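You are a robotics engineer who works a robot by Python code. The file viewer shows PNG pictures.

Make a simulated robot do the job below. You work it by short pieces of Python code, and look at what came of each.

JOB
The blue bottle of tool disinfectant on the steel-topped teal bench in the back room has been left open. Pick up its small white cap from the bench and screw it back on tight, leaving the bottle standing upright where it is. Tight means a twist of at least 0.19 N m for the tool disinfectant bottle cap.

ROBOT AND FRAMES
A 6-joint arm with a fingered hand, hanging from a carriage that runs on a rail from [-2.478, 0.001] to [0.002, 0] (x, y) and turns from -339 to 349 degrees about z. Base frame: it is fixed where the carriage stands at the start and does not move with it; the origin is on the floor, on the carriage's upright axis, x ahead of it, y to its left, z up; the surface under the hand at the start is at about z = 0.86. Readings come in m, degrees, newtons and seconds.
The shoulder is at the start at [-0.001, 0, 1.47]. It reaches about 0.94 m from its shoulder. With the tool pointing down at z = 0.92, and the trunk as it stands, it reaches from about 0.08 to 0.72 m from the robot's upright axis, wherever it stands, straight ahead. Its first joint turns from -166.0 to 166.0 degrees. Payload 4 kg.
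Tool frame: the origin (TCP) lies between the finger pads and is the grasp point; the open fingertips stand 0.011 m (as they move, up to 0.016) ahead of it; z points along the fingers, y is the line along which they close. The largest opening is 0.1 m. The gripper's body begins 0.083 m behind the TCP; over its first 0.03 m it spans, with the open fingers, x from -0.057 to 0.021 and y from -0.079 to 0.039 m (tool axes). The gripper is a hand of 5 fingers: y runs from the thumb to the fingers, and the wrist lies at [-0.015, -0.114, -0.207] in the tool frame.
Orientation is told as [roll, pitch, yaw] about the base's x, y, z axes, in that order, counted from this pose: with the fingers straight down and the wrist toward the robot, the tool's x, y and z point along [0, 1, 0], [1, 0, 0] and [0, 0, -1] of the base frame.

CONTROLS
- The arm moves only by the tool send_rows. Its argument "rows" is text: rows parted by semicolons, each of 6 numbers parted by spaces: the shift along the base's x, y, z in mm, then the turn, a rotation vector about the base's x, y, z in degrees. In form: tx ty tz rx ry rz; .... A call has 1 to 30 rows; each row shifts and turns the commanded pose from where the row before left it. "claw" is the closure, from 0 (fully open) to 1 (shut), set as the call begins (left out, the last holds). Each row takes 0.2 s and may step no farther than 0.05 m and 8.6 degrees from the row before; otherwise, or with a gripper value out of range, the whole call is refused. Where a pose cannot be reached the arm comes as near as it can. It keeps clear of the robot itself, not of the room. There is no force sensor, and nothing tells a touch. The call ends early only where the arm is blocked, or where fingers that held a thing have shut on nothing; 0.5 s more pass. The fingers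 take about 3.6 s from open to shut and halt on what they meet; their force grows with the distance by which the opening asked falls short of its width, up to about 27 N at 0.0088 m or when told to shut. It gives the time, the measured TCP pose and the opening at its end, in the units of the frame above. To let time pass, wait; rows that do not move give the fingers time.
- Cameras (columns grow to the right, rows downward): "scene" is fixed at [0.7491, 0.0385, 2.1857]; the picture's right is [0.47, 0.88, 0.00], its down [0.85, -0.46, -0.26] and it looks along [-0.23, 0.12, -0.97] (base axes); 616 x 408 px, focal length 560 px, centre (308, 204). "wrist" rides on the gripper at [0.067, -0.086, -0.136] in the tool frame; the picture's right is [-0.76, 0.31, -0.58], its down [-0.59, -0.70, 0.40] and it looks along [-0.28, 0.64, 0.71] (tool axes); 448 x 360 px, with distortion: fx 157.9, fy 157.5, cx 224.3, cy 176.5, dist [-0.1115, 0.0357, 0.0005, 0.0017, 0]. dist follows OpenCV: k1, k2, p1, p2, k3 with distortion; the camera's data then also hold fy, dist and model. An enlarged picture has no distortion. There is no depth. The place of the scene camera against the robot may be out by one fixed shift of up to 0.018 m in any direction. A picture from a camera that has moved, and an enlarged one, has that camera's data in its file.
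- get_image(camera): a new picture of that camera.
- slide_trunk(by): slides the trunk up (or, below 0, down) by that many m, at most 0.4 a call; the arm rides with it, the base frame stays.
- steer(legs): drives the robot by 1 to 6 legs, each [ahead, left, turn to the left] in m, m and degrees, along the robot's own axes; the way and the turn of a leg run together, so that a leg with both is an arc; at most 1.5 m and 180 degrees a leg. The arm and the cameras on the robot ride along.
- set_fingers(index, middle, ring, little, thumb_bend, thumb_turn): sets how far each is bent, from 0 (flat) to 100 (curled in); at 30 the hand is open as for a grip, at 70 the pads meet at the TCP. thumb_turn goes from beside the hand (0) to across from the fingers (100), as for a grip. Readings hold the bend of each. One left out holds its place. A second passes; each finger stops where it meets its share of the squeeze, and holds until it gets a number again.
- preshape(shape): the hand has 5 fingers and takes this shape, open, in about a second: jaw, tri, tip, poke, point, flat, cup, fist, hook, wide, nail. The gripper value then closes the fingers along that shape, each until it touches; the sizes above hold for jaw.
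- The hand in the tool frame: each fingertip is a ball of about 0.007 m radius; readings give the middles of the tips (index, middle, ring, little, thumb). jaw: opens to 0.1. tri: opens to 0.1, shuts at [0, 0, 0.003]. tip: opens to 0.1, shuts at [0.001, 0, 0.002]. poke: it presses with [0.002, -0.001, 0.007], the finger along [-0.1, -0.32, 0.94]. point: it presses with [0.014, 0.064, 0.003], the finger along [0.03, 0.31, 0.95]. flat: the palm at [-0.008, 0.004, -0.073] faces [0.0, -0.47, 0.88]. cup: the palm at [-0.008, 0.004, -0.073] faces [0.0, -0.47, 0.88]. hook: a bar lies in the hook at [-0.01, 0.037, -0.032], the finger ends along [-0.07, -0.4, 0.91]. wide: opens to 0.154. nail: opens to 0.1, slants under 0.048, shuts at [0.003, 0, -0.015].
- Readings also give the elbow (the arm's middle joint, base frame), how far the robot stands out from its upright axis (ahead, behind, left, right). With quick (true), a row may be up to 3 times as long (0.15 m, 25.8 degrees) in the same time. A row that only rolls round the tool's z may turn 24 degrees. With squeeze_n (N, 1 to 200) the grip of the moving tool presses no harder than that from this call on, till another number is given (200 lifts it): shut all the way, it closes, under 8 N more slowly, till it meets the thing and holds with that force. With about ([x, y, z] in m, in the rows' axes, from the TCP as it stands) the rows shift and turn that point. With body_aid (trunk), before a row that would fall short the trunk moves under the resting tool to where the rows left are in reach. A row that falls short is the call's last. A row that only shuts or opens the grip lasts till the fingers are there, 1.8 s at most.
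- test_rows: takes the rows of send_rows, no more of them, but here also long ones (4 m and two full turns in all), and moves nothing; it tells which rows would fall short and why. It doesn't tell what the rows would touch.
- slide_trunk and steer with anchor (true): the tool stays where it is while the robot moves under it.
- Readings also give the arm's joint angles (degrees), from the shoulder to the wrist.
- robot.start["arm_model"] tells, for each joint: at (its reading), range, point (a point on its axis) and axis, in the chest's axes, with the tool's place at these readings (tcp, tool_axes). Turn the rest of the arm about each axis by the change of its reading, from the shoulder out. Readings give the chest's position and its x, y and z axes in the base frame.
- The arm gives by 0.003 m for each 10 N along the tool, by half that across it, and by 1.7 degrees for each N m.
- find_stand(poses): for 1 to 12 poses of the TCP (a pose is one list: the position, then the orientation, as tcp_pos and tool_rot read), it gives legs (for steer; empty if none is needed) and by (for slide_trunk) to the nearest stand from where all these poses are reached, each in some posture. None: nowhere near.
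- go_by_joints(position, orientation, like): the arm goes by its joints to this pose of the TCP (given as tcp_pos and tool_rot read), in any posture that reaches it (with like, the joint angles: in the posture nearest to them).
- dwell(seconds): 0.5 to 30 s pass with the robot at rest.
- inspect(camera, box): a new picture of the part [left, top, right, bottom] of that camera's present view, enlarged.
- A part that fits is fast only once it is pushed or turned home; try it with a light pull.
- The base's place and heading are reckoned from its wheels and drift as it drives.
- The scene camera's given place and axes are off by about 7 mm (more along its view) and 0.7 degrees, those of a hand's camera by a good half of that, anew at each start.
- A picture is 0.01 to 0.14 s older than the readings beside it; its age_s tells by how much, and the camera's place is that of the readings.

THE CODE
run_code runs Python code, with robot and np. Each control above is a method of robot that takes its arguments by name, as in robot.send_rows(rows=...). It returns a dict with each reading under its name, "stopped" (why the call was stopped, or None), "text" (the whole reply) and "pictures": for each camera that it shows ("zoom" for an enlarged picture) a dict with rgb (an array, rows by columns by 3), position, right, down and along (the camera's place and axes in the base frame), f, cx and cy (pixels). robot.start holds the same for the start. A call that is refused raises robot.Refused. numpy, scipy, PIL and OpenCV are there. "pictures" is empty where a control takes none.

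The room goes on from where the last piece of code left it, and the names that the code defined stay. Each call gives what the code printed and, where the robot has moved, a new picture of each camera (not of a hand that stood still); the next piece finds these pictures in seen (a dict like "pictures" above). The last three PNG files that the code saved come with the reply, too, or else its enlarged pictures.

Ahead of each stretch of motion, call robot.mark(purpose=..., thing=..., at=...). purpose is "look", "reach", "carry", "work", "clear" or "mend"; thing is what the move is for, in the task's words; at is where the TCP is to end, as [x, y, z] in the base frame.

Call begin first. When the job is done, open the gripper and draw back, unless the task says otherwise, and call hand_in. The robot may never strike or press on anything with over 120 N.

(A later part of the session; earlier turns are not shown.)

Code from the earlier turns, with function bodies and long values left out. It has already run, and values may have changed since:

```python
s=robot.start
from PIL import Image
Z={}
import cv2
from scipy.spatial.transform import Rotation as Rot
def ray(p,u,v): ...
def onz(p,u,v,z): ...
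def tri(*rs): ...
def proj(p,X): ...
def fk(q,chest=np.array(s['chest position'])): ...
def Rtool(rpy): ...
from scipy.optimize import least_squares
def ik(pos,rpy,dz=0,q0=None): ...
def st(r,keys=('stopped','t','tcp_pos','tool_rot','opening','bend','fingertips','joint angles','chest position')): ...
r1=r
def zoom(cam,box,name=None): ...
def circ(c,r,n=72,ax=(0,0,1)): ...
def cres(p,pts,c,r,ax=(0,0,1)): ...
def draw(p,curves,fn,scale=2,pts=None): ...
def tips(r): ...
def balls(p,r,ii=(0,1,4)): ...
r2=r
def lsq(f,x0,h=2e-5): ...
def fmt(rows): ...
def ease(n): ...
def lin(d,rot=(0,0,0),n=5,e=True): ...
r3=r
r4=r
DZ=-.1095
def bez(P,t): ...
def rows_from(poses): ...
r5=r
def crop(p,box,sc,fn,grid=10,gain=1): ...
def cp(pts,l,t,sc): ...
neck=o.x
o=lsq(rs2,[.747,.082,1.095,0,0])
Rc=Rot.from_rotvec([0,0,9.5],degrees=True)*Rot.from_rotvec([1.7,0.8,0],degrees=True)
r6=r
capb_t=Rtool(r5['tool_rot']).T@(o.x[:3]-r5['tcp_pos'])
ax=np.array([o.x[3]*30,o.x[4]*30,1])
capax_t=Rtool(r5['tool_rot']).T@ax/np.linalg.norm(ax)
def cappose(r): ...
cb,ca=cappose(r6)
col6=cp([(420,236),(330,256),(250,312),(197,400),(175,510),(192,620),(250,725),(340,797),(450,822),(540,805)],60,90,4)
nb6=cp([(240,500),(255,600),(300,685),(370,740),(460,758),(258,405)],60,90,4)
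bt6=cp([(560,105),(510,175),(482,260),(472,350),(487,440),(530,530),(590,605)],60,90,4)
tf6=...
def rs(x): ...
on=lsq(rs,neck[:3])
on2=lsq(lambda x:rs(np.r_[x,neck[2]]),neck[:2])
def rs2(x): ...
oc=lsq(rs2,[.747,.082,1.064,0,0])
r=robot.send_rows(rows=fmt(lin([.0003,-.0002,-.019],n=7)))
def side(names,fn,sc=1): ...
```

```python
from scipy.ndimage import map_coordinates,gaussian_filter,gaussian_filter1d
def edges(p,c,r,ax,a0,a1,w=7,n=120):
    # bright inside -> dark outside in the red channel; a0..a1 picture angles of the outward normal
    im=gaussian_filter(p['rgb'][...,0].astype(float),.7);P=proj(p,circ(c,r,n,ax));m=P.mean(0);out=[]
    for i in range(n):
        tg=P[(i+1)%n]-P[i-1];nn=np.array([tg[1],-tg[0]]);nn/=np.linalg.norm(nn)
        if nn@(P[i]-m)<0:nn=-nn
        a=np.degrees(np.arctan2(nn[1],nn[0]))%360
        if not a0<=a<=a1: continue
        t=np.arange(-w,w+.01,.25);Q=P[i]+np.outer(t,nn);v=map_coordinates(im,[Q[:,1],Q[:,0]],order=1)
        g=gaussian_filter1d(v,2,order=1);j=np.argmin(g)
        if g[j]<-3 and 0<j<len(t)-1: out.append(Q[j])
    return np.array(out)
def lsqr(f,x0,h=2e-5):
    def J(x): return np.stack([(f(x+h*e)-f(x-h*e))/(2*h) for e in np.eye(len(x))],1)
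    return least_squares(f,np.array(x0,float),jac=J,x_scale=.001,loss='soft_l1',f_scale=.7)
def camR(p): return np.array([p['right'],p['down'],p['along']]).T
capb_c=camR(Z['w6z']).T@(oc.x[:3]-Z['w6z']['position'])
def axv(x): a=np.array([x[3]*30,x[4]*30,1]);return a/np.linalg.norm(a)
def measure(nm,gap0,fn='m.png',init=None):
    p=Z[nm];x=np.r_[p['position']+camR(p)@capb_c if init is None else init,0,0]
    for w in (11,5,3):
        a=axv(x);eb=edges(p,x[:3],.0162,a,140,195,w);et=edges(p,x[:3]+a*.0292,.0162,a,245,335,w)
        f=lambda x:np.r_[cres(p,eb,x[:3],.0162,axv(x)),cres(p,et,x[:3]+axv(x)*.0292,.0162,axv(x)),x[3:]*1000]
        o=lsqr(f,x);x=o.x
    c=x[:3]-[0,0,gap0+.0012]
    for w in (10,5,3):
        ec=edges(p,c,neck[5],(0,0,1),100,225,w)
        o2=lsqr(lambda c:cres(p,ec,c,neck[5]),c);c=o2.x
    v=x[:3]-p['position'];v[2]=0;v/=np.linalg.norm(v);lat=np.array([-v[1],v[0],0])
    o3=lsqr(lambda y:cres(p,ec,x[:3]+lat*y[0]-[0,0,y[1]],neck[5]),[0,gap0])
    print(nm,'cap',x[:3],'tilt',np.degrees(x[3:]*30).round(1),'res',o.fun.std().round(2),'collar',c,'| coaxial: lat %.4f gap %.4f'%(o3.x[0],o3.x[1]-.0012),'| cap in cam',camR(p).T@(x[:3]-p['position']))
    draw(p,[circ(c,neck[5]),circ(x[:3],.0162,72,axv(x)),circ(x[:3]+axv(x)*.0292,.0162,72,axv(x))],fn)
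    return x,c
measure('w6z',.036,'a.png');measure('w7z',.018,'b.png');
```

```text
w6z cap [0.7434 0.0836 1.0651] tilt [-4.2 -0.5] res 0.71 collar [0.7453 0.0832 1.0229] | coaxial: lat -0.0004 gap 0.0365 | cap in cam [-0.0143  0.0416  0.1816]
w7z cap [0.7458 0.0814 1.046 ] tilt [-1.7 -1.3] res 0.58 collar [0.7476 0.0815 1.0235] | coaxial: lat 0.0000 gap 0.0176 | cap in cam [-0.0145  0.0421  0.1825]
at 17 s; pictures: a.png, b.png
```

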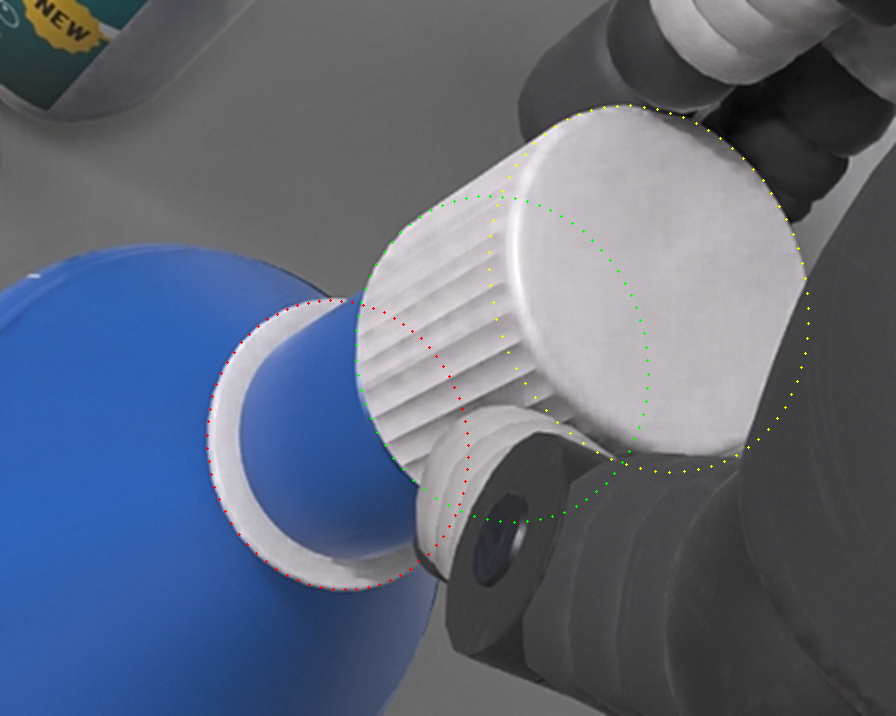

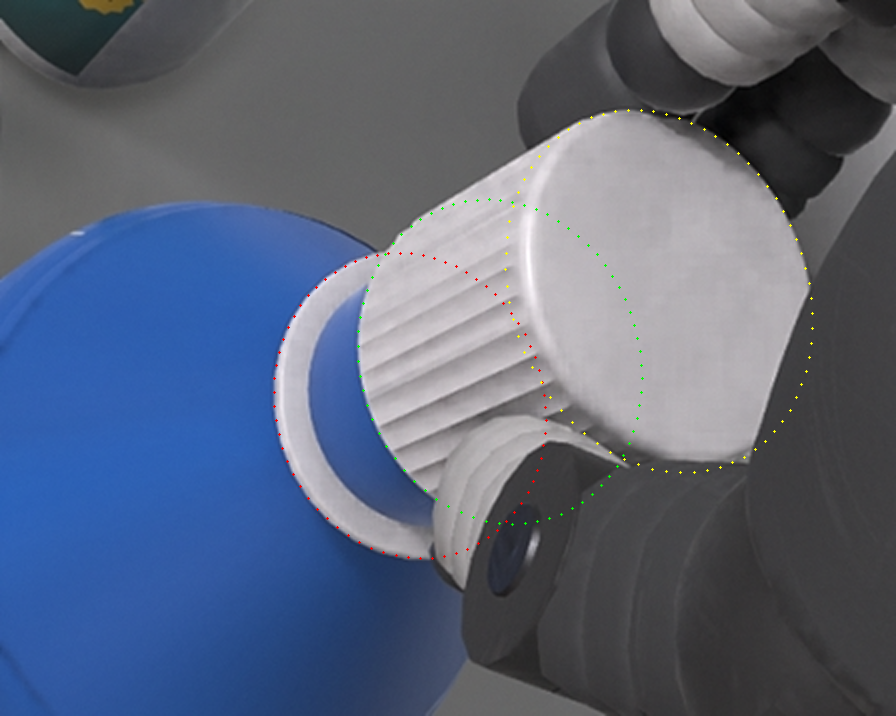

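```python
robot.mark(purpose='carry',thing='small white cap',at=[.748,.082,1.054])
r=robot.send_rows(rows=fmt(lin([0,0,-.013],n=6)));st(r);r8=r
zoom('wrist',[170,182,245,242],'w8z')
measure('w8z',.006,'b.png');side(['w7z','w8z'],'a.png',1.6)
```

```text
stopped None
t 18.8
tcp_pos [0.7495, 0.0818, 1.0555]
tool_rot [1.6, -0.2, 37.3]
opening 0.021
bend [62.0, 63.0, 100.0, 100.0, 58.0, 100.0]
fingertips [[0.0084, 0.0165, 0.0038], [-0.0103, 0.0179, 0.0037], [-0.0222, -0.0194, -0.0547], [-0.0312, -0.0173, -0.0636], [0.0009, -0.0232, 0.0036]]
joint angles [5.2, 72.4, 0.0, 20.8, -47.7, -55.0, 6.5]
chest position [-0.0014, 0.0004, 1.3601]
w8z cap [0.7463 0.0824 1.0367] tilt [-1.5  0.2] res 0.47 collar [0.7479 0.0826 1.0258] | coaxial: lat 0.0001 gap 0.0066 | cap in cam [-0.0143  0.0424  0.1821]
at 19 s; pictures: scene, wrist, b.png, a.png
```

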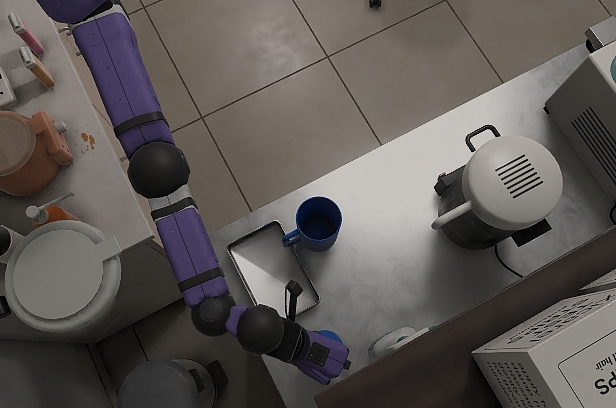

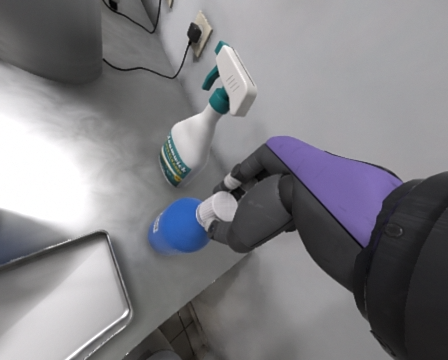

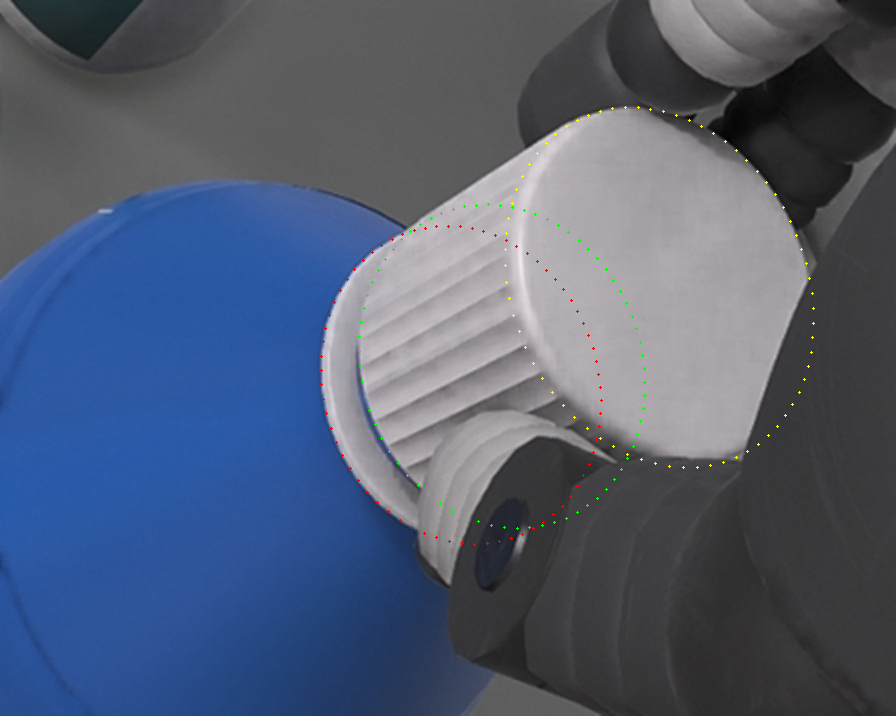

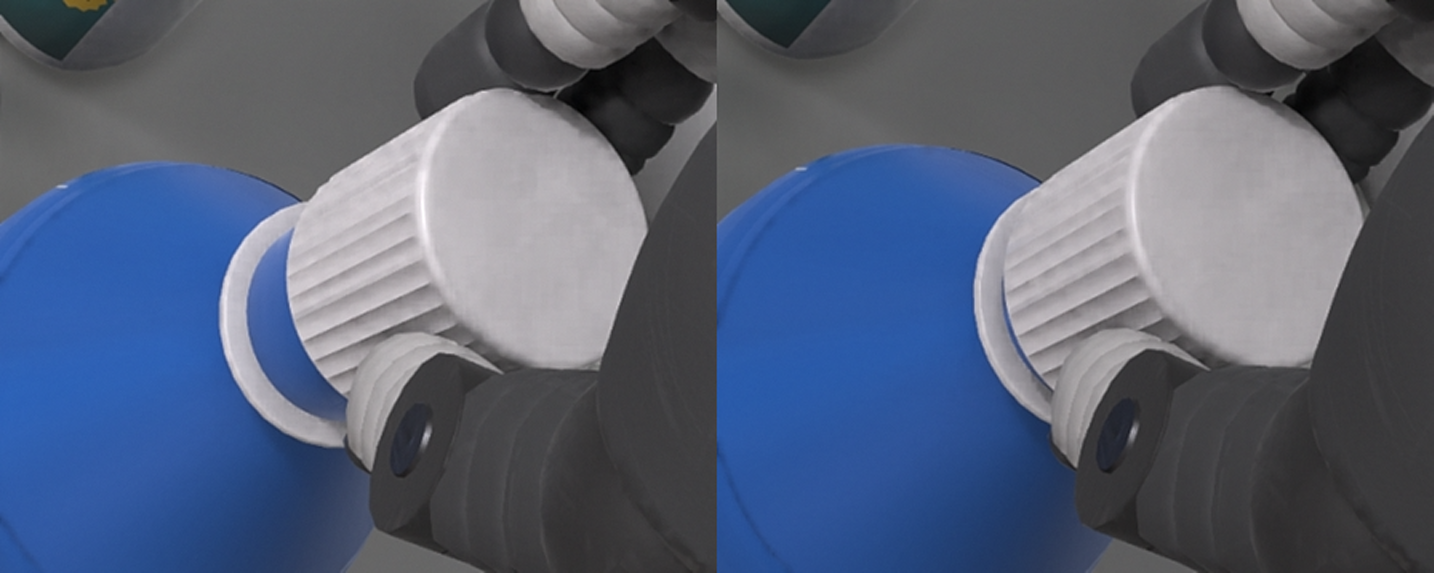

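```python
zoom('wrist',[135,180,247,270],'w8w')
robot.mark(purpose='work',thing='small white cap',at=[.748,.082,1.054])
r=robot.send_rows(rows=fmt(lin([0,0,-.0007],[0,0,-71],n=14)),about=[-.0012,-.0015,0]);st(r);r9=r
zoom('wrist',[170,182,245,242],'w9z');zoom('wrist',[135,180,247,270],'w9w')
measure('w9z',.006,'b.png');side(['w8z','w9z'],'a.png',1.6);side(['w8w','w9w'],'c.png',1.6)
```

```text
stopped None
t 22.1
tcp_pos [0.7505, 0.0801, 1.0555]
tool_rot [2.1, -0.4, -33.1]
opening 0.0212
bend [62.0, 62.0, 100.0, 100.0, 58.0, 100.0]
fingertips [[0.0084, 0.0165, 0.0038], [-0.0088, 0.0165, 0.0041], [-0.0222, -0.0194, -0.0547], [-0.0312, -0.0173, -0.0636], [-0.0006, -0.0231, 0.0027]]
joint angles [-16.8, 67.5, 0.0, 31.6, 57.6, -58.1, -9.2]
chest position [-0.0012, 0.0004, 1.36]
w9z cap [0.7522 0.0861 1.0418] tilt [-14.    6.7] res 1.9 collar [0.7511 0.0772 1.0181] | coaxial: lat -0.0049 gap 0.0081 | cap in cam [-0.0141  0.0366  0.1781]
at 22 s; pictures: scene, wrist, b.png, a.png, c.png
```

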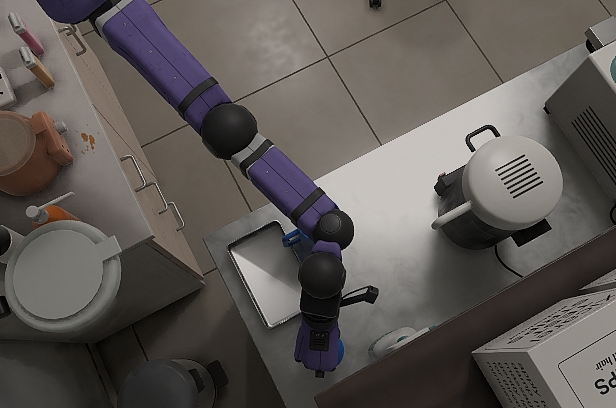

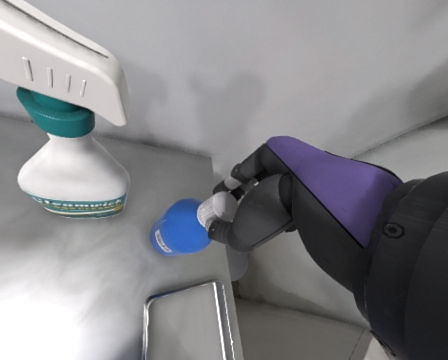

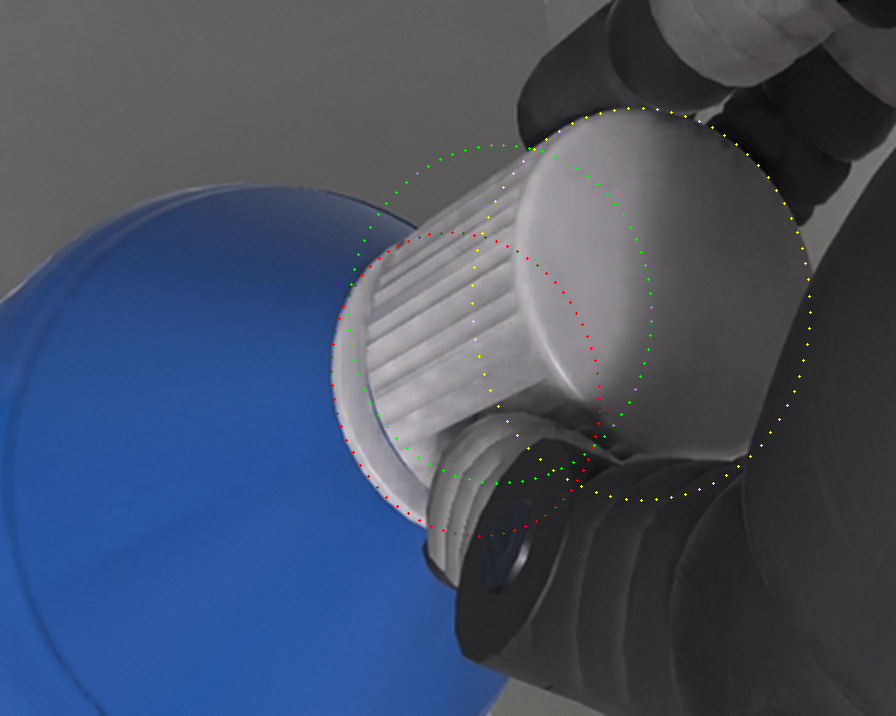

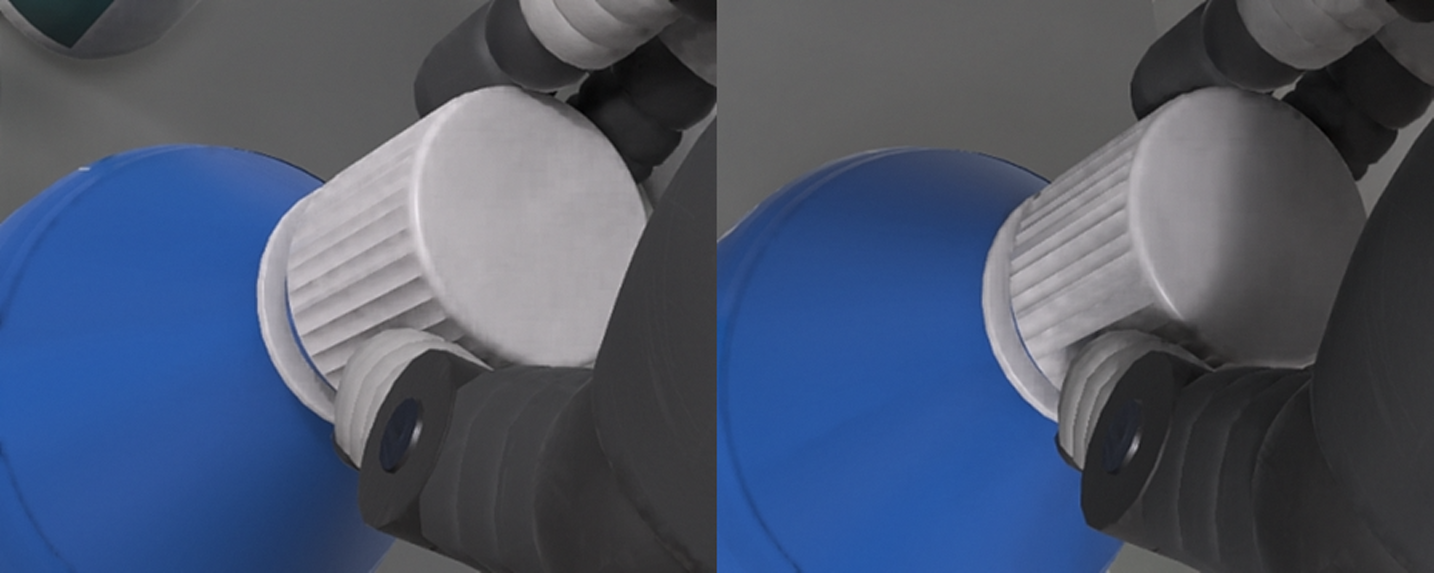

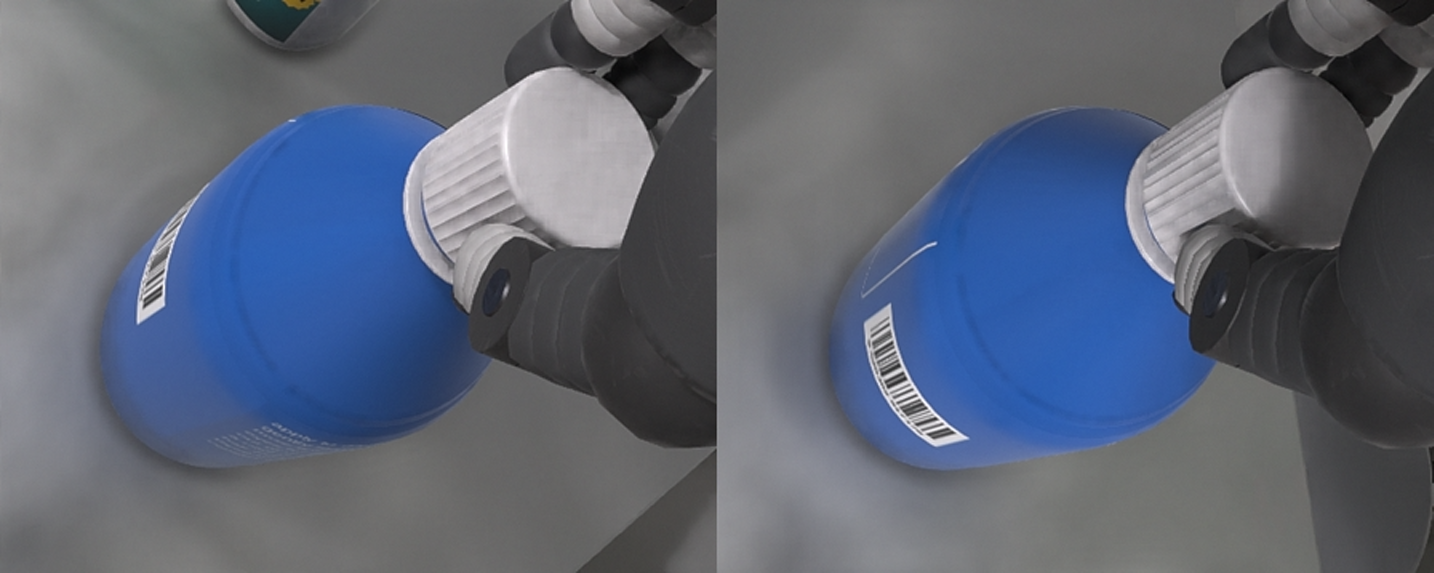

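```python
BC=np.array([.7465,.0825])
def azim(p,u,v,c=BC,R=.0398):
    o,d=ray(p,u,v);a=d[:2]@d[:2];b=2*d[:2]@(o[:2]-c);cc=(o[:2]-c)@(o[:2]-c)-R*R
    t=(-b-np.sqrt(max(b*b-4*a*cc,0)))/2/a;X=o+t*d
    return round(np.degrees(np.arctan2(*(X[:2]-c)[::-1]))%360,1),round(X[2],4)
print('start',azim(Z['w_b'],160,225),azim(Z['w_b'],142,174))
print('w8',azim(Z['w8w'],164/1.6,307/1.6),'w9',azim(Z['w9w'],968/1.6-448,438/1.6),azim(Z['w9w'],890/1.6-448,303/1.6))
AB_end=[.0012*0-.0019,.0006,0];AB_st=[-.0012,-.0015,0]
def back(up=.002,ang=71):
    return robot.send_rows(rows=fmt([[0]*6]+lin([0,0,up],[0,0,ang],n=13)),about=AB_end,claw=.55)
def fwd(press=.002,ang=71,sq=15,n=13):
    rows=np.array(lin([0,0,-.0007*ang/71],[0,0,-ang],n=n));rows[:3,2]-=press*1000/3
    return robot.send_rows(rows=fmt([[0]*6]+list(rows)),about=AB_st,claw=1,squeeze_n=sq)
robot.mark(purpose='work',thing='small white cap',at=[.748,.082,1.054])
r=back();st(r);r10=r
zoom('wrist',[170,182,245,242],'w10z');zoom('wrist',[135,180,247,270],'w10w')
side(['w8z','w10z'],'a.png',1.6);side(['w8w','w10w'],'c.png',1.6)
```

```text
start (np.float64(166.7), np.float64(0.9437)) (np.float64(113.9), np.float64(0.9459))
w8 (np.float64(163.0), np.float64(0.9418)) w9 (np.float64(142.0), np.float64(0.953)) (np.float64(88.4), np.float64(0.9458))
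stopped None
t 26.1
tcp_pos [0.7495, 0.0822, 1.0541]
tool_rot [1.7, -0.1, 37.3]
opening 0.0448
bend [52.0, 52.0, 93.0, 96.0, 52.0, 100.0]
fingertips [[0.0088, 0.0296, 0.0037], [-0.0082, 0.0305, 0.0039], [-0.0239, -0.0168, -0.0403], [-0.0333, -0.0155, -0.0489], [-0.0007, -0.0297, 0.0027]]
joint angles [5.2, 72.5, 0.0, 20.4, -47.6, -54.8, 6.3]
chest position [-0.0014, 0.0004, 1.36]
at 26 s; pictures: scene, wrist, a.png, c.png
```

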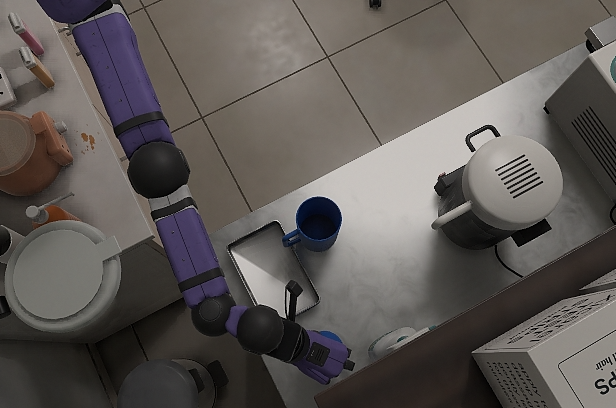

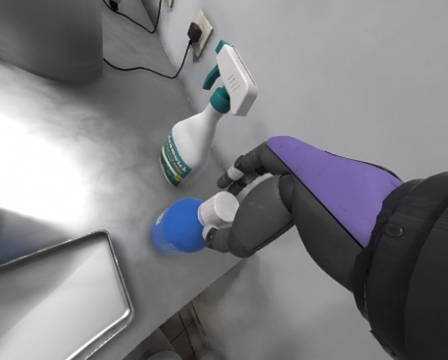

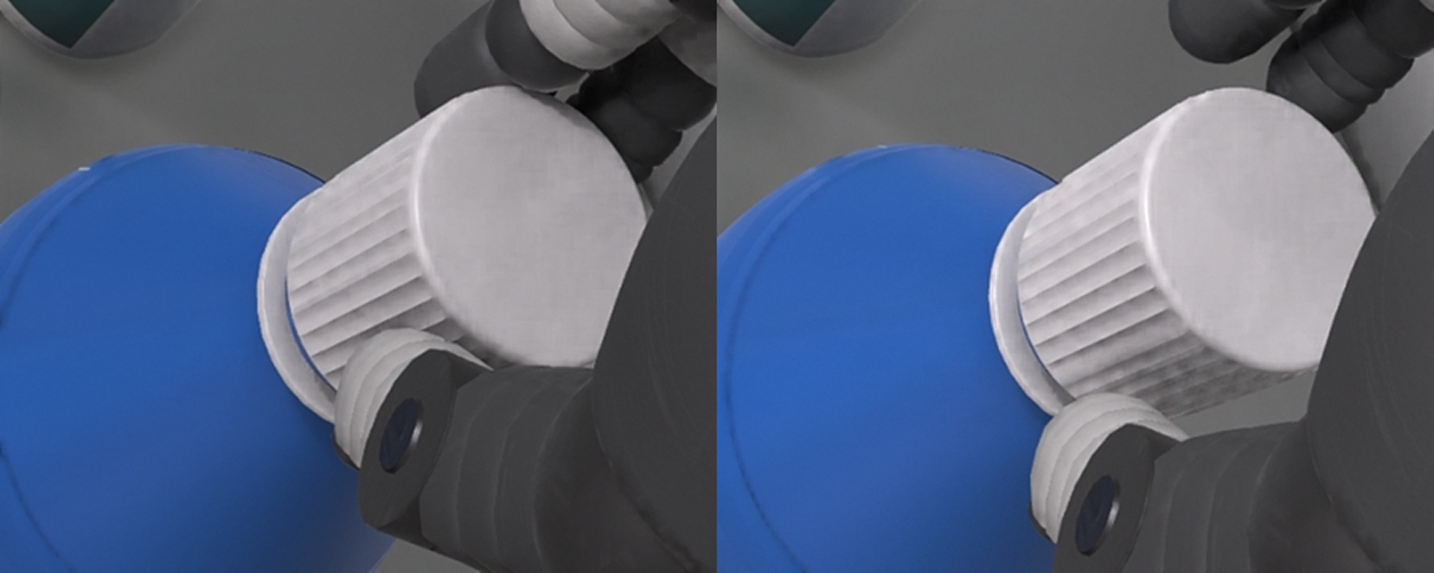

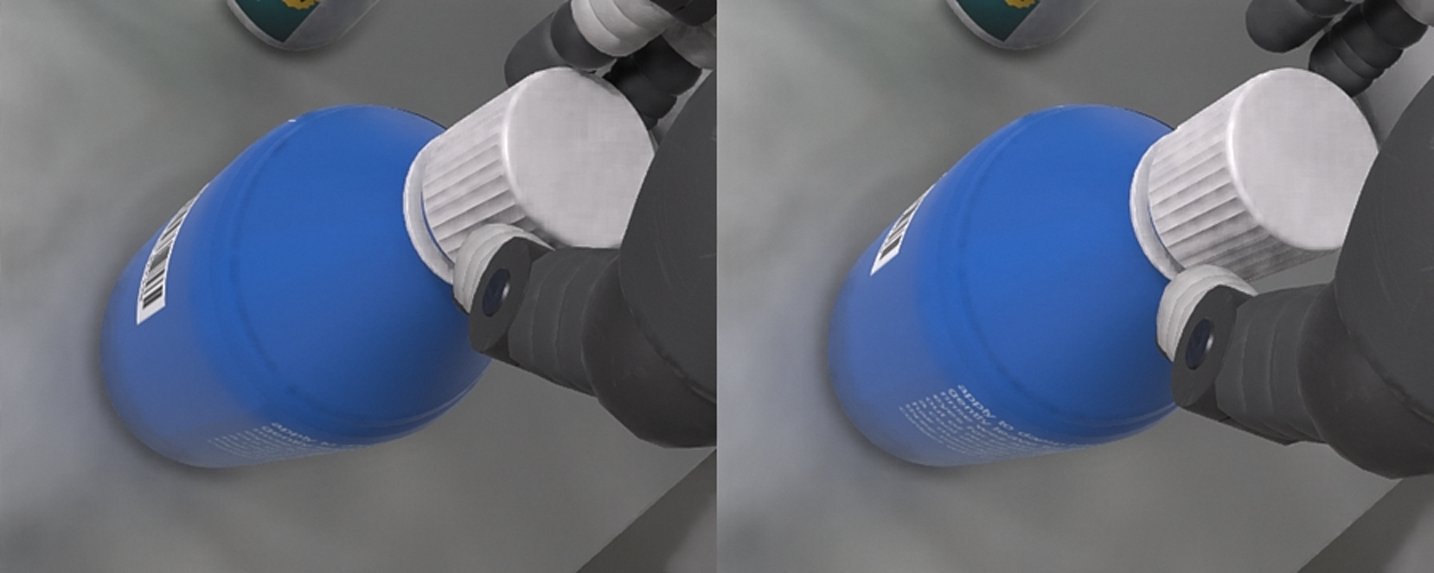

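```python
def shift(a,b,box,m=25):
    l,t,rr,bb=box;A=cv2.cvtColor(Z[a]['rgb'],cv2.COLOR_RGB2GRAY).astype(np.float32);B=cv2.cvtColor(Z[b]['rgb'],cv2.COLOR_RGB2GRAY).astype(np.float32)
    B=cv2.copyMakeBorder(B,m,m,m,m,cv2.BORDER_REPLICATE)
    R=cv2.matchTemplate(B[t:bb+2*m,l:rr+2*m],A[t:bb,l:rr],cv2.TM_CCOEFF_NORMED);j,i=np.unravel_index(R.argmax(),R.shape)
    f=lambda a,b,c:(a-c)/(2*(a-2*b+c))
    return np.round([i-m+f(*R[j,i-1:i+2]),j-m+f(*R[j-1:j+2,i]),R.max()],2)
print('bg 8->10',shift('w8z','w10z',(8,4,100,42)))
print('collar 8->10',shift('w8z','w10z',(150,130,172,240)),'9->10',shift('w9z','w10z',(150,130,176,240)))
print('cap 6->10',shift('w6z','w10z',(225,48,345,110)),'8->10',shift('w8z','w10z',(225,48,345,110)))
print('barcode w10',azim(Z['w10w'],896/1.6-448,255/1.6,BC+[.003,0]))
from scipy.interpolate import interp1d
def stroke_table(dz,y0=37,y1=-34):
    A=np.array([.7485,.0815,1.054]);at=np.array([.0009,-.0037,0]);ys=np.linspace(y0,y1,72);Q=[];q=np.array([5.2,72.5,0,20.4,-47.6,-54.8,6.3])
    for y in ys:
        q,e,_=ik(A-Rtool([1.6,-.1,y])@at,[1.6,-.1,y],dz,q);Q.append(q)
    return ys,np.array(Q),A,at
ys,Q,A,at=stroke_table(DZ)
def simerr(steps,tau=.1,order=2):
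    yy=np.r_[ys[0],ys[0]+np.cumsum(steps)];t=np.arange(0,len(steps)*.2+1,.01);y=np.clip(np.interp(t,np.arange(len(yy))*.2,yy),ys.min(),ys.max())
    q=interp1d(ys,Q,axis=0)(y)
    for k in range(order):
        f=q.copy()
        for i in range(1,len(t)):f[i]=f[i-1]+(q[i]-f[i-1])*.01/tau
        q=f
    E=[]
    for qq in q[::10]:
        p,R,_=fk(qq,np.array(s['chest position'])+[0,0,DZ]);E.append(p+R@at-A)
    E=np.array(E)*1000;return E.min(0).round(1),E.max(0).round(1)
print('as run',simerr(-71*ease(14)),simerr(-71*ease(14),.2,1))
L=np.r_[0,np.cumsum(np.linalg.norm(np.diff(Q,axis=0)*[2,1.5,0,1,1,1,.7],axis=1))]
def steps(n): return np.diff(np.interp(np.r_[0,np.cumsum(.5*ease(n)+.5/n)]*L[-1],L,ys))
for n in (20,28): print(n,steps(n).round(1),simerr(steps(n)),simerr(np.ones(n)*-71/n))
print(Q[::6].round(0))
```

```text
bg 8->10 [ 3.68 -0.94  0.99]
collar 8->10 [ 9.6  -0.22  0.98] 9->10 [ 4.18 -1.22  0.96]
cap 6->10 [12.09  0.85  0.96] 8->10 [11.5  -1.29  0.96]
barcode w10 (np.float64(148.1), np.float64(0.9333))
as run (array([-0. , -0.5, -0.3]), array([4.2, 0.6, 1.6])) (array([-0. , -1. , -0.5]), array([6.9, 0.8, 2.5]))
20 [-1.3 -2.  -2.9 -3.9 -4.7 -5.1 -4.6 -3.8 -3.1 -2.7 -2.6 -2.8 -3.2 -3.9 -4.6 -5.1 -5.  -4.3 -3.3 -2.4] (array([-0. , -0.2, -0.2]), array([0.8, 0.3, 0.3])) (array([-0. , -0.1, -0.1]), array([1.2, 0.2, 0.5]))
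28 [-0.9 -1.2 -1.6 -2.1 -2.6 -3.1 -3.5 -3.6 -3.5 -3.1 -2.7 -2.3 -2.  -1.9 -1.8 -1.9 -2.  -2.3 -2.6 -3.  -3.4 -3.6 -3.6 -3.4 -3.  -2.6 -2.1 -1.6] (array([-0. , -0.1, -0.1]), array([0.4, 0.1, 0.2])) (array([-0. , -0.1, -0.1]), array([0.6, 0.1, 0.3]))
[[  5.  73.   0.  18. -46. -54.   5.]
 [  4.  67.   0.  31. -46. -59.  13.]
 [  3.  63.   0.  40. -43. -63.  17.]
 [  2.  60.   0.  46. -38. -67.  19.]
 [  0.  57.   0.  52. -29. -71.  18.]
 [ -2.  55.   0.  56. -14. -74.  11.]
 [ -6.  54.   0.  57.   7. -74.  -1.]
 [ -9.  56.   0.  55.  25. -73. -12.]
 [-12.  58.   0.  52.  38. -70. -17.]
 [-13.  60.   0.  47.  46. -67. -18.]
 [-15.  63.   0.  42.  52. -63. -16.]
 [-16.  66.   0.  35.  55. -60. -12.]]
at 26 s; pictures: none, as the robot has not moved
```

```python
robot.mark(purpose='work',thing='small white cap',at=[.751,.082,1.05])
r=robot.send_rows(rows='2.4 0 0 0 0 0; 0 0 0 0 0 0; 0 0 0 0 0 0; 0 0 0 0 0 0; 0 0 0 0 0 0',claw=1,squeeze_n=27);st(r);r11=r
zoom('wrist',[170,182,245,242],'w11z');zoom('wrist',[135,180,247,270],'w11w')
print('bg',shift('w10z','w11z',(8,4,100,42)),'collar',shift('w10z','w11z',(160,130,182,240)))
r=robot.send_rows(rows=fmt(lin([0,0,-.0055],n=4)));st(r);r12=r
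zoom('wrist',[170,182,245,242],'w12z');zoom('wrist',[135,180,247,270],'w12w')
print('bg',shift('w11z','w12z',(8,4,100,42)),'collar',shift('w11z','w12z',(152,130,178,240)))
side(['w10z','w11z','w12z'],'a.png',1.3);side(['w10w','w11w','w12w'],'c.png',1.3)
```

```text
stopped None
t 27.5
tcp_pos [0.7512, 0.0818, 1.054]
tool_rot [1.7, -0.1, 37.2]
opening 0.0181
bend [64.0, 63.0, 96.0, 99.0, 56.0, 100.0]
fingertips [[0.0107, 0.0127, 0.0041], [-0.0066, 0.0165, 0.004], [-0.0226, -0.0184, -0.0445], [-0.0321, -0.017, -0.0535], [0.0004, -0.0247, 0.0029]]
joint angles [5.1, 73.5, 0.0, 18.2, -46.2, -54.0, 4.8]
chest position [-0.0016, 0.0004, 1.36]
bg [-3.73  0.16  0.99] collar [-8.34  2.82  0.99]
stopped None
t 28.9
tcp_pos [0.7518, 0.0816, 1.0536]
tool_rot [1.6, -0.2, 37.2]
opening 0.0144
bend [66.0, 65.0, 100.0, 100.0, 56.0, 100.0]
fingertips [[0.0131, 0.0119, 0.0024], [-0.0126, 0.0148, 0.0029], [-0.0231, -0.0191, -0.0552], [-0.0314, -0.0182, -0.0623], [0.002, -0.0235, 0.0027]]
joint angles [5.0, 73.8, 0.0, 17.2, -45.3, -53.5, 3.8]
chest position [-0.0012, 0.0004, 1.36]
bg [-4.85  0.91  0.99] collar [ 3.43 -0.92  0.98]
at 29 s; pictures: scene, wrist, a.png, c.png
```

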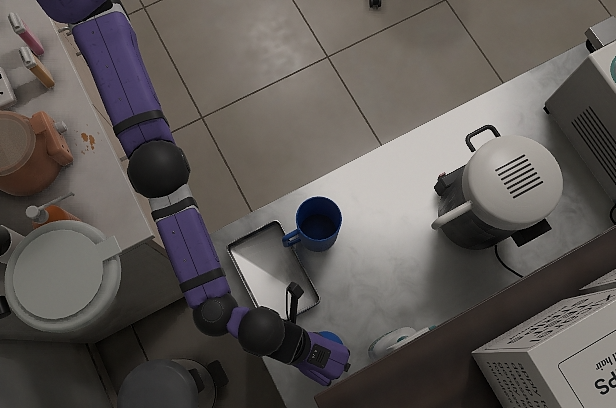

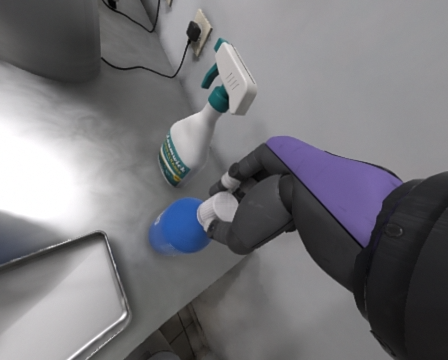

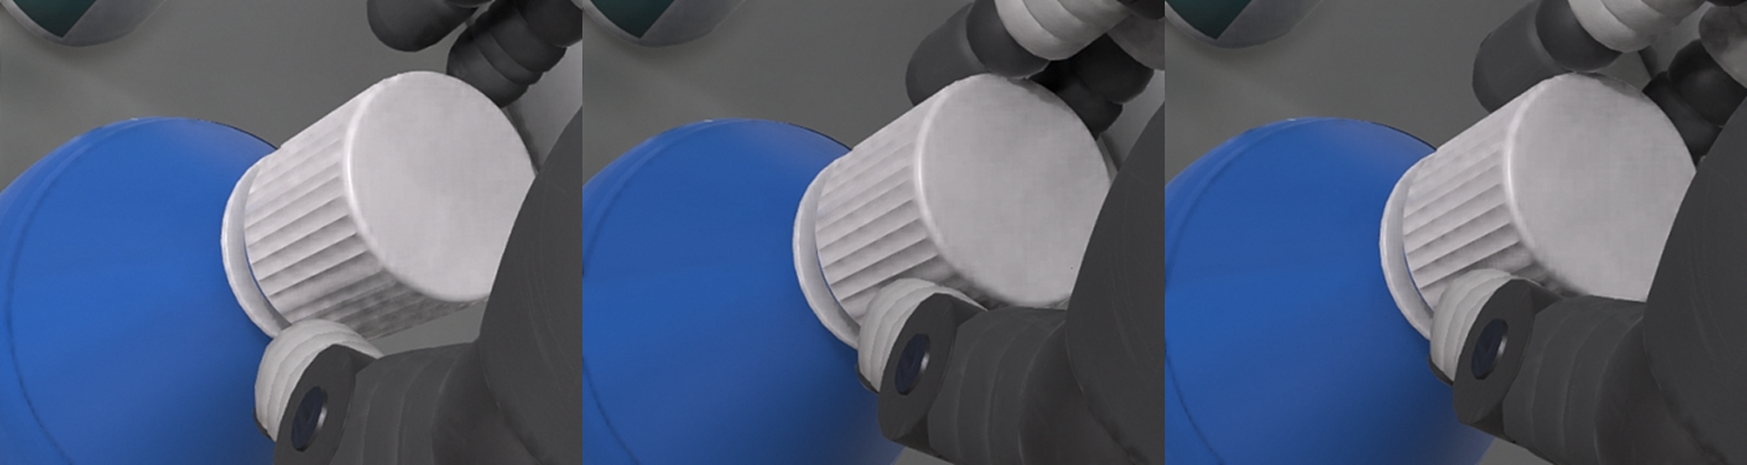

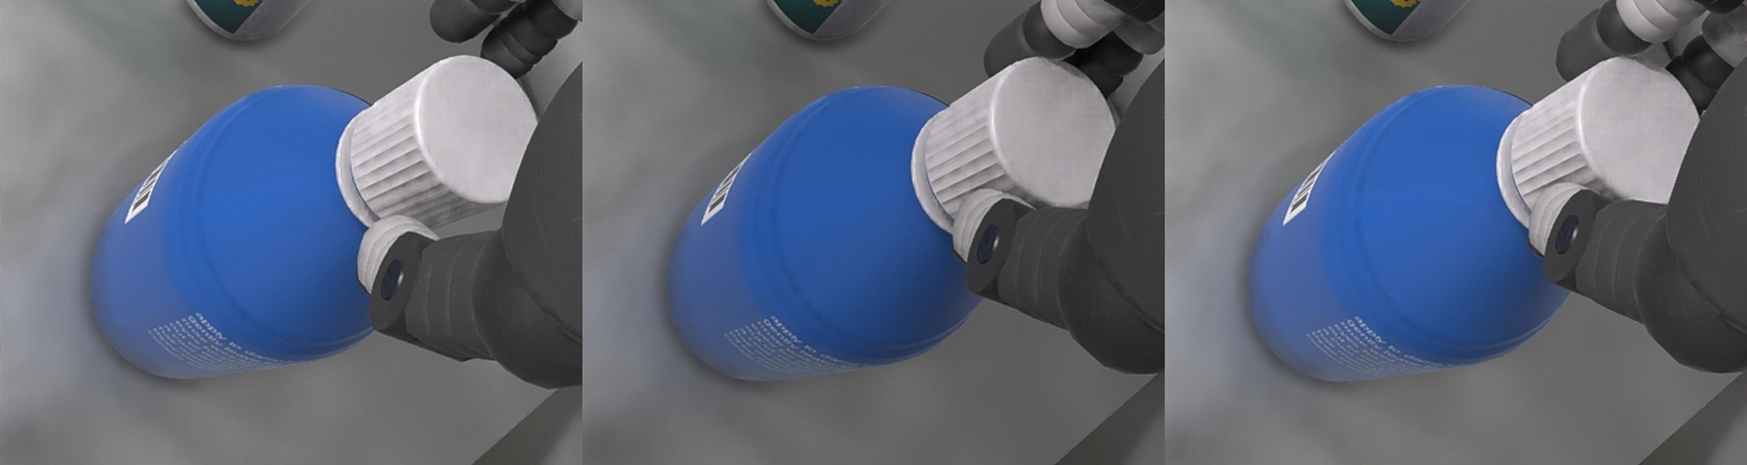

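```python
AT=np.array([.0008,-.0030,0])
def about(r): a=Rtool(r['tool_rot'])@AT;return [float(a[0]),float(a[1]),0]
def turnrows(y0,y1,n,dz=0):
    Li=np.interp([y0,y1],ys[::-1],L[::-1]);w=np.r_[0,np.cumsum(.4*ease(n)+.6/n)]
    d=np.diff(np.interp(Li[0]+w*(Li[1]-Li[0]),L,ys));d*=(y1-y0)/d.sum()
    return [[0,0,dz*1000*k/(y1-y0),0,0,k] for k in d]
def look(k,r):
    zoom('wrist',[170,182,245,242],'w%dz'%k);zoom('wrist',[135,180,247,270],'w%dw'%k);RR[k]=r
RR={}
r=robot.send_rows(rows=fmt(turnrows(37,2,15,-.0003)),about=about(r12),claw=1,squeeze_n=21);st(r);look(13,r)
side(['w12z','w13z'],'a.png',1.6);side(['w12w','w13w'],'c.png',2)
```

```text
stopped None
t 32.4
tcp_pos [0.7525, 0.0801, 1.0534]
tool_rot [1.9, -0.5, 2.7]
opening 0.0181
bend [65.0, 64.0, 100.0, 100.0, 58.0, 100.0]
fingertips [[0.009, 0.0112, 0.0029], [-0.0101, 0.015, 0.0029], [-0.0231, -0.0191, -0.0552], [-0.0314, -0.0182, -0.0623], [-0.0009, -0.0244, 0.0023]]
joint angles [-4.7, 54.1, 0.0, 57.7, -0.7, -74.3, 3.3]
chest position [-0.001, 0.0003, 1.36]
at 32 s; pictures: scene, wrist, a.png, c.png
```

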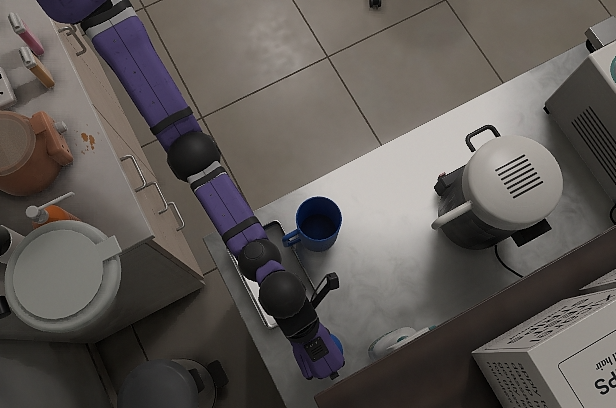

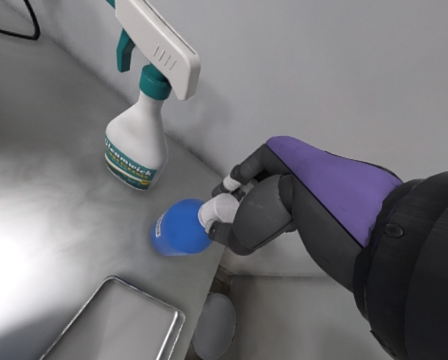

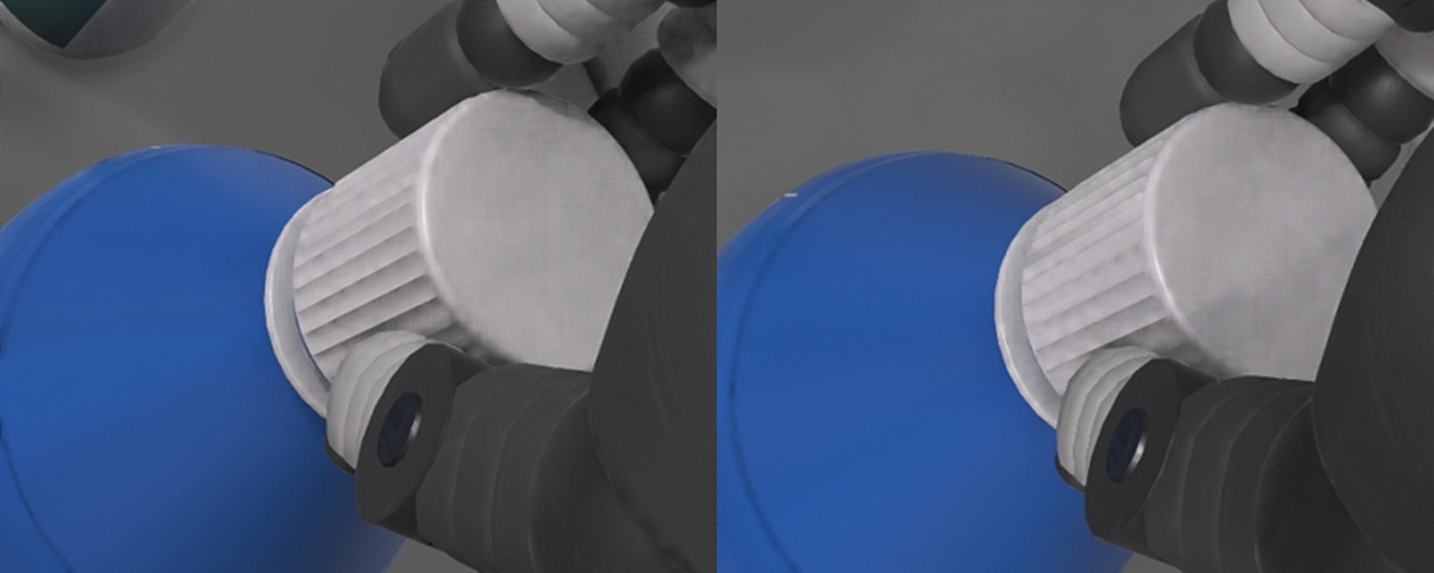

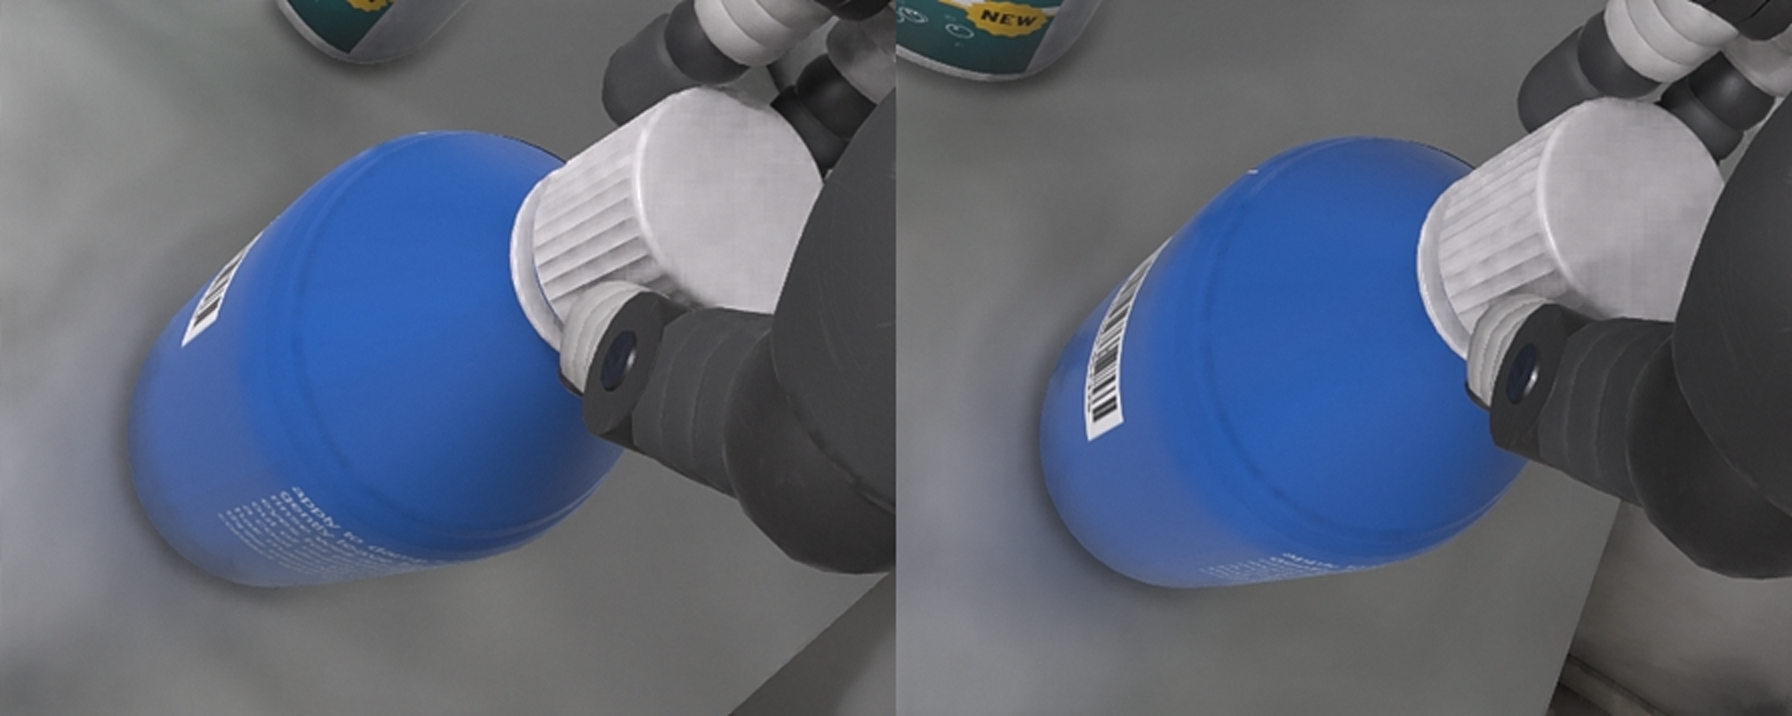

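```python
def collar(nm):
    p=Z[nm];im=p['rgb'][...,0].astype(float);row=im[195];u=np.argmax(row[120:]>115)+120
    e=onz(p,u,195,1.0255);v=e-p['position'];v[2]=0;v/=np.linalg.norm(v);v=Rot.from_rotvec([0,0,-15],degrees=True).apply(v);c=(e+v*.0167)[:2]
    for w in (16,8,4,3):
        ec=edges(p,np.r_[c,1.0255],neck[5],(0,0,1),125,222,w)
        c=lsqr(lambda c:cres(p,ec,np.r_[c,1.0255],neck[5]),c).x
    return c
def label(nm):
    im=Z[nm]['rgb'].astype(int);m=((im[...,0]>135)&(im[...,2]-im[...,0]<45)).astype(np.uint8)
    blue=(im[...,2]-im[...,0]>30).astype(np.uint8);n,lb,stt,_=cv2.connectedComponentsWithStats(blue);b=(lb==1+np.argmax(stt[1:,4])).astype(np.uint8)
    hull=np.zeros_like(b);cv2.fillConvexPoly(hull,cv2.convexHull(cv2.findNonZero(b)),1);m&=hull;m[:,235:]=0
    n,lb,stt,_=cv2.connectedComponentsWithStats(cv2.morphologyEx(m,cv2.MORPH_CLOSE,np.ones((5,5))));P=np.argwhere(lb==1+np.argmax(stt[1:,4]))[:,::-1]
    return P
def bear(k):
    c=collar('w%dz'%k);P=label('w%dw'%k);a=np.array([azim(Z['w%dw'%k],u,v,c) for u,v in P[::2]])
    print(k,'collar',c,'label from %.1f to %.1f'%tuple(np.percentile(a[:,0],[1,99])),'z %.3f-%.3f'%tuple(np.percentile(a[:,1],[2,98])))
for k in (8,9,10,11,12,13): bear(k)
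```

```text
8 collar [0.7481 0.0826] label from 113.1 to 161.7 z 0.894-0.934
9 collar [0.7493 0.0808] label from 91.1 to 147.8 z 0.909-0.938
10 collar [0.7473 0.0802] label from 112.6 to 143.3 z 0.894-0.934
11 collar [0.7481 0.0806] label from 113.1 to 143.5 z 0.899-0.936
12 collar [0.751 0.081] label from 112.8 to 142.7 z 0.888-0.932
13 collar [0.7498 0.0777] label from 77.4 to 135.6 z 0.905-0.940
at 32 s; pictures: none, as the robot has not moved
```

```python
PROF=[(.8615,.036),(.864,.039),(.868,.040),(.965,.040),(.975,.039),(.985,.0365)]
def sil(p,x,prof=None):
    b=np.r_[x[:2],.861];t=np.r_[x[2:4],1.0255];a=(t-b)/np.linalg.norm(t-b)
    P=np.vstack([proj(p,circ(b+a*(z-.861),rr+(x[4] if len(x)>4 else 0),90,a)) for z,rr in (prof or PROF)])
    return cv2.convexHull(P.astype(np.float32))
def outline(p):
    im=gaussian_filter(p['rgb'].astype(float),(1,1,0));f=(im[...,2]-im[...,0])/(im[...,2]+im[...,0]+1)
    g=np.log(im[...,2]+1);out=[]
    for a in np.radians(np.arange(48,302,3)):
        d=np.array([np.cos(a),np.sin(a)]);t=np.arange(55,175,.5);Qp=np.array([190,185])+np.outer(t,d)
        v=map_coordinates(g,[Qp[:,1],Qp[:,0]],order=1,mode='nearest');ff=map_coordinates(f,[Qp[:,1],Qp[:,0]],order=1,mode='nearest')
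        gr=gaussian_filter1d(v,2,order=1);ok=np.roll(ff,-12)<.09;ok&=np.roll(ff,-30)<.09;ok&=(np.roll(ff,10)>.12)
        if ok.any(): out.append(Qp[np.argmin(np.where(ok,gr,9))])
    return np.array(out)
def bfit(k,show=None):
    p=Z['w%dw'%k];E=outline(p);c=collar('w%dz'%k)
    def f(x):
        H=sil(p,x);return np.r_[[cv2.pointPolygonTest(H,(float(u),float(v)),True) for u,v in E],(x[2:4]-c)*6000]
    o=lsqr(f,np.r_[c,c,0],h=5e-5);x=o.x
    b=np.r_[x[:2],.861];t=np.r_[x[2:4],1.0255];a=(t-b)/np.linalg.norm(t-b)
    th=np.radians(np.arange(0,360,.25));zz=np.arange(.975,.865,-.0005)
    X=b+(zz[:,None,None]-.861)*a+(.04+x[4])*np.stack([np.cos(th),np.sin(th),0*th],1)[None]
    uv=proj(p,X.reshape(-1,3)).reshape(len(zz),len(th),2).astype(np.float32)
    U=cv2.remap(np.ascontiguousarray(p['rgb']),uv[...,0],uv[...,1],cv2.INTER_CUBIC)
    v=p['position']-b;va=np.arctan2(v[1],v[0]);U[:,np.cos(th-va)<.45]=0
    wh=(U[...,0]>140).sum(0)>3;ii=np.where(wh[:720])[0]
    print(k,'base',x[:2],'top',x[2:4],'lean mm',((x[2:4]-x[:2])*1000).round(1),'dr %.4f'%x[4],'res',np.median(abs(o.fun)).round(2),'label',(ii.min()/4,ii.max()/4) if len(ii) else None)
    if show:
        im=cv2.resize(p['rgb'],None,fx=2,fy=2);cv2.polylines(im,[(sil(p,x)*2).astype(np.int32)],True,(255,0,0))
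        for u,v in E: cv2.circle(im,(int(2*u),int(2*v)),2,(0,255,0),-1)
        Image.fromarray(im).save(show)
    UW[k]=U;return x
UW={}
for k in (8,9,10,11,12,13): bfit(k,'a.png')
Image.fromarray(np.vstack([UW[k][:150,160:1040] for k in (8,9,10,12,13)])).save('b.png')
```

```text
8 base [0.746  0.0824] top [0.7457 0.0827] lean mm [-0.3  0.2] dr 0.0004 res 0.35 label (np.float64(117.5), np.float64(163.0))
9 base [0.7492 0.0791] top [0.7491 0.0809] lean mm [-0.1  1.8] dr 0.0012 res 0.51 label (np.float64(80.5), np.float64(145.5))
10 base [0.7463 0.08  ] top [0.7459 0.08  ] lean mm [-0.4  0.1] dr 0.0005 res 0.39 label (np.float64(117.25), np.float64(145.75))
11 base [0.7476 0.0804] top [0.7461 0.0806] lean mm [-1.5  0.2] dr 0.0004 res 0.39 label (np.float64(117.25), np.float64(145.5))
12 base [0.7497 0.081 ] top [0.7488 0.0809] lean mm [-0.9 -0.1] dr 0.0006 res 0.42 label (np.float64(117.25), np.float64(146.25))
13 base [0.7513 0.0773] top [0.7495 0.0778] lean mm [-1.8  0.6] dr 0.0009 res 0.48 label (np.float64(82.25), np.float64(136.75))
at 32 s; pictures: a.png, b.png
```

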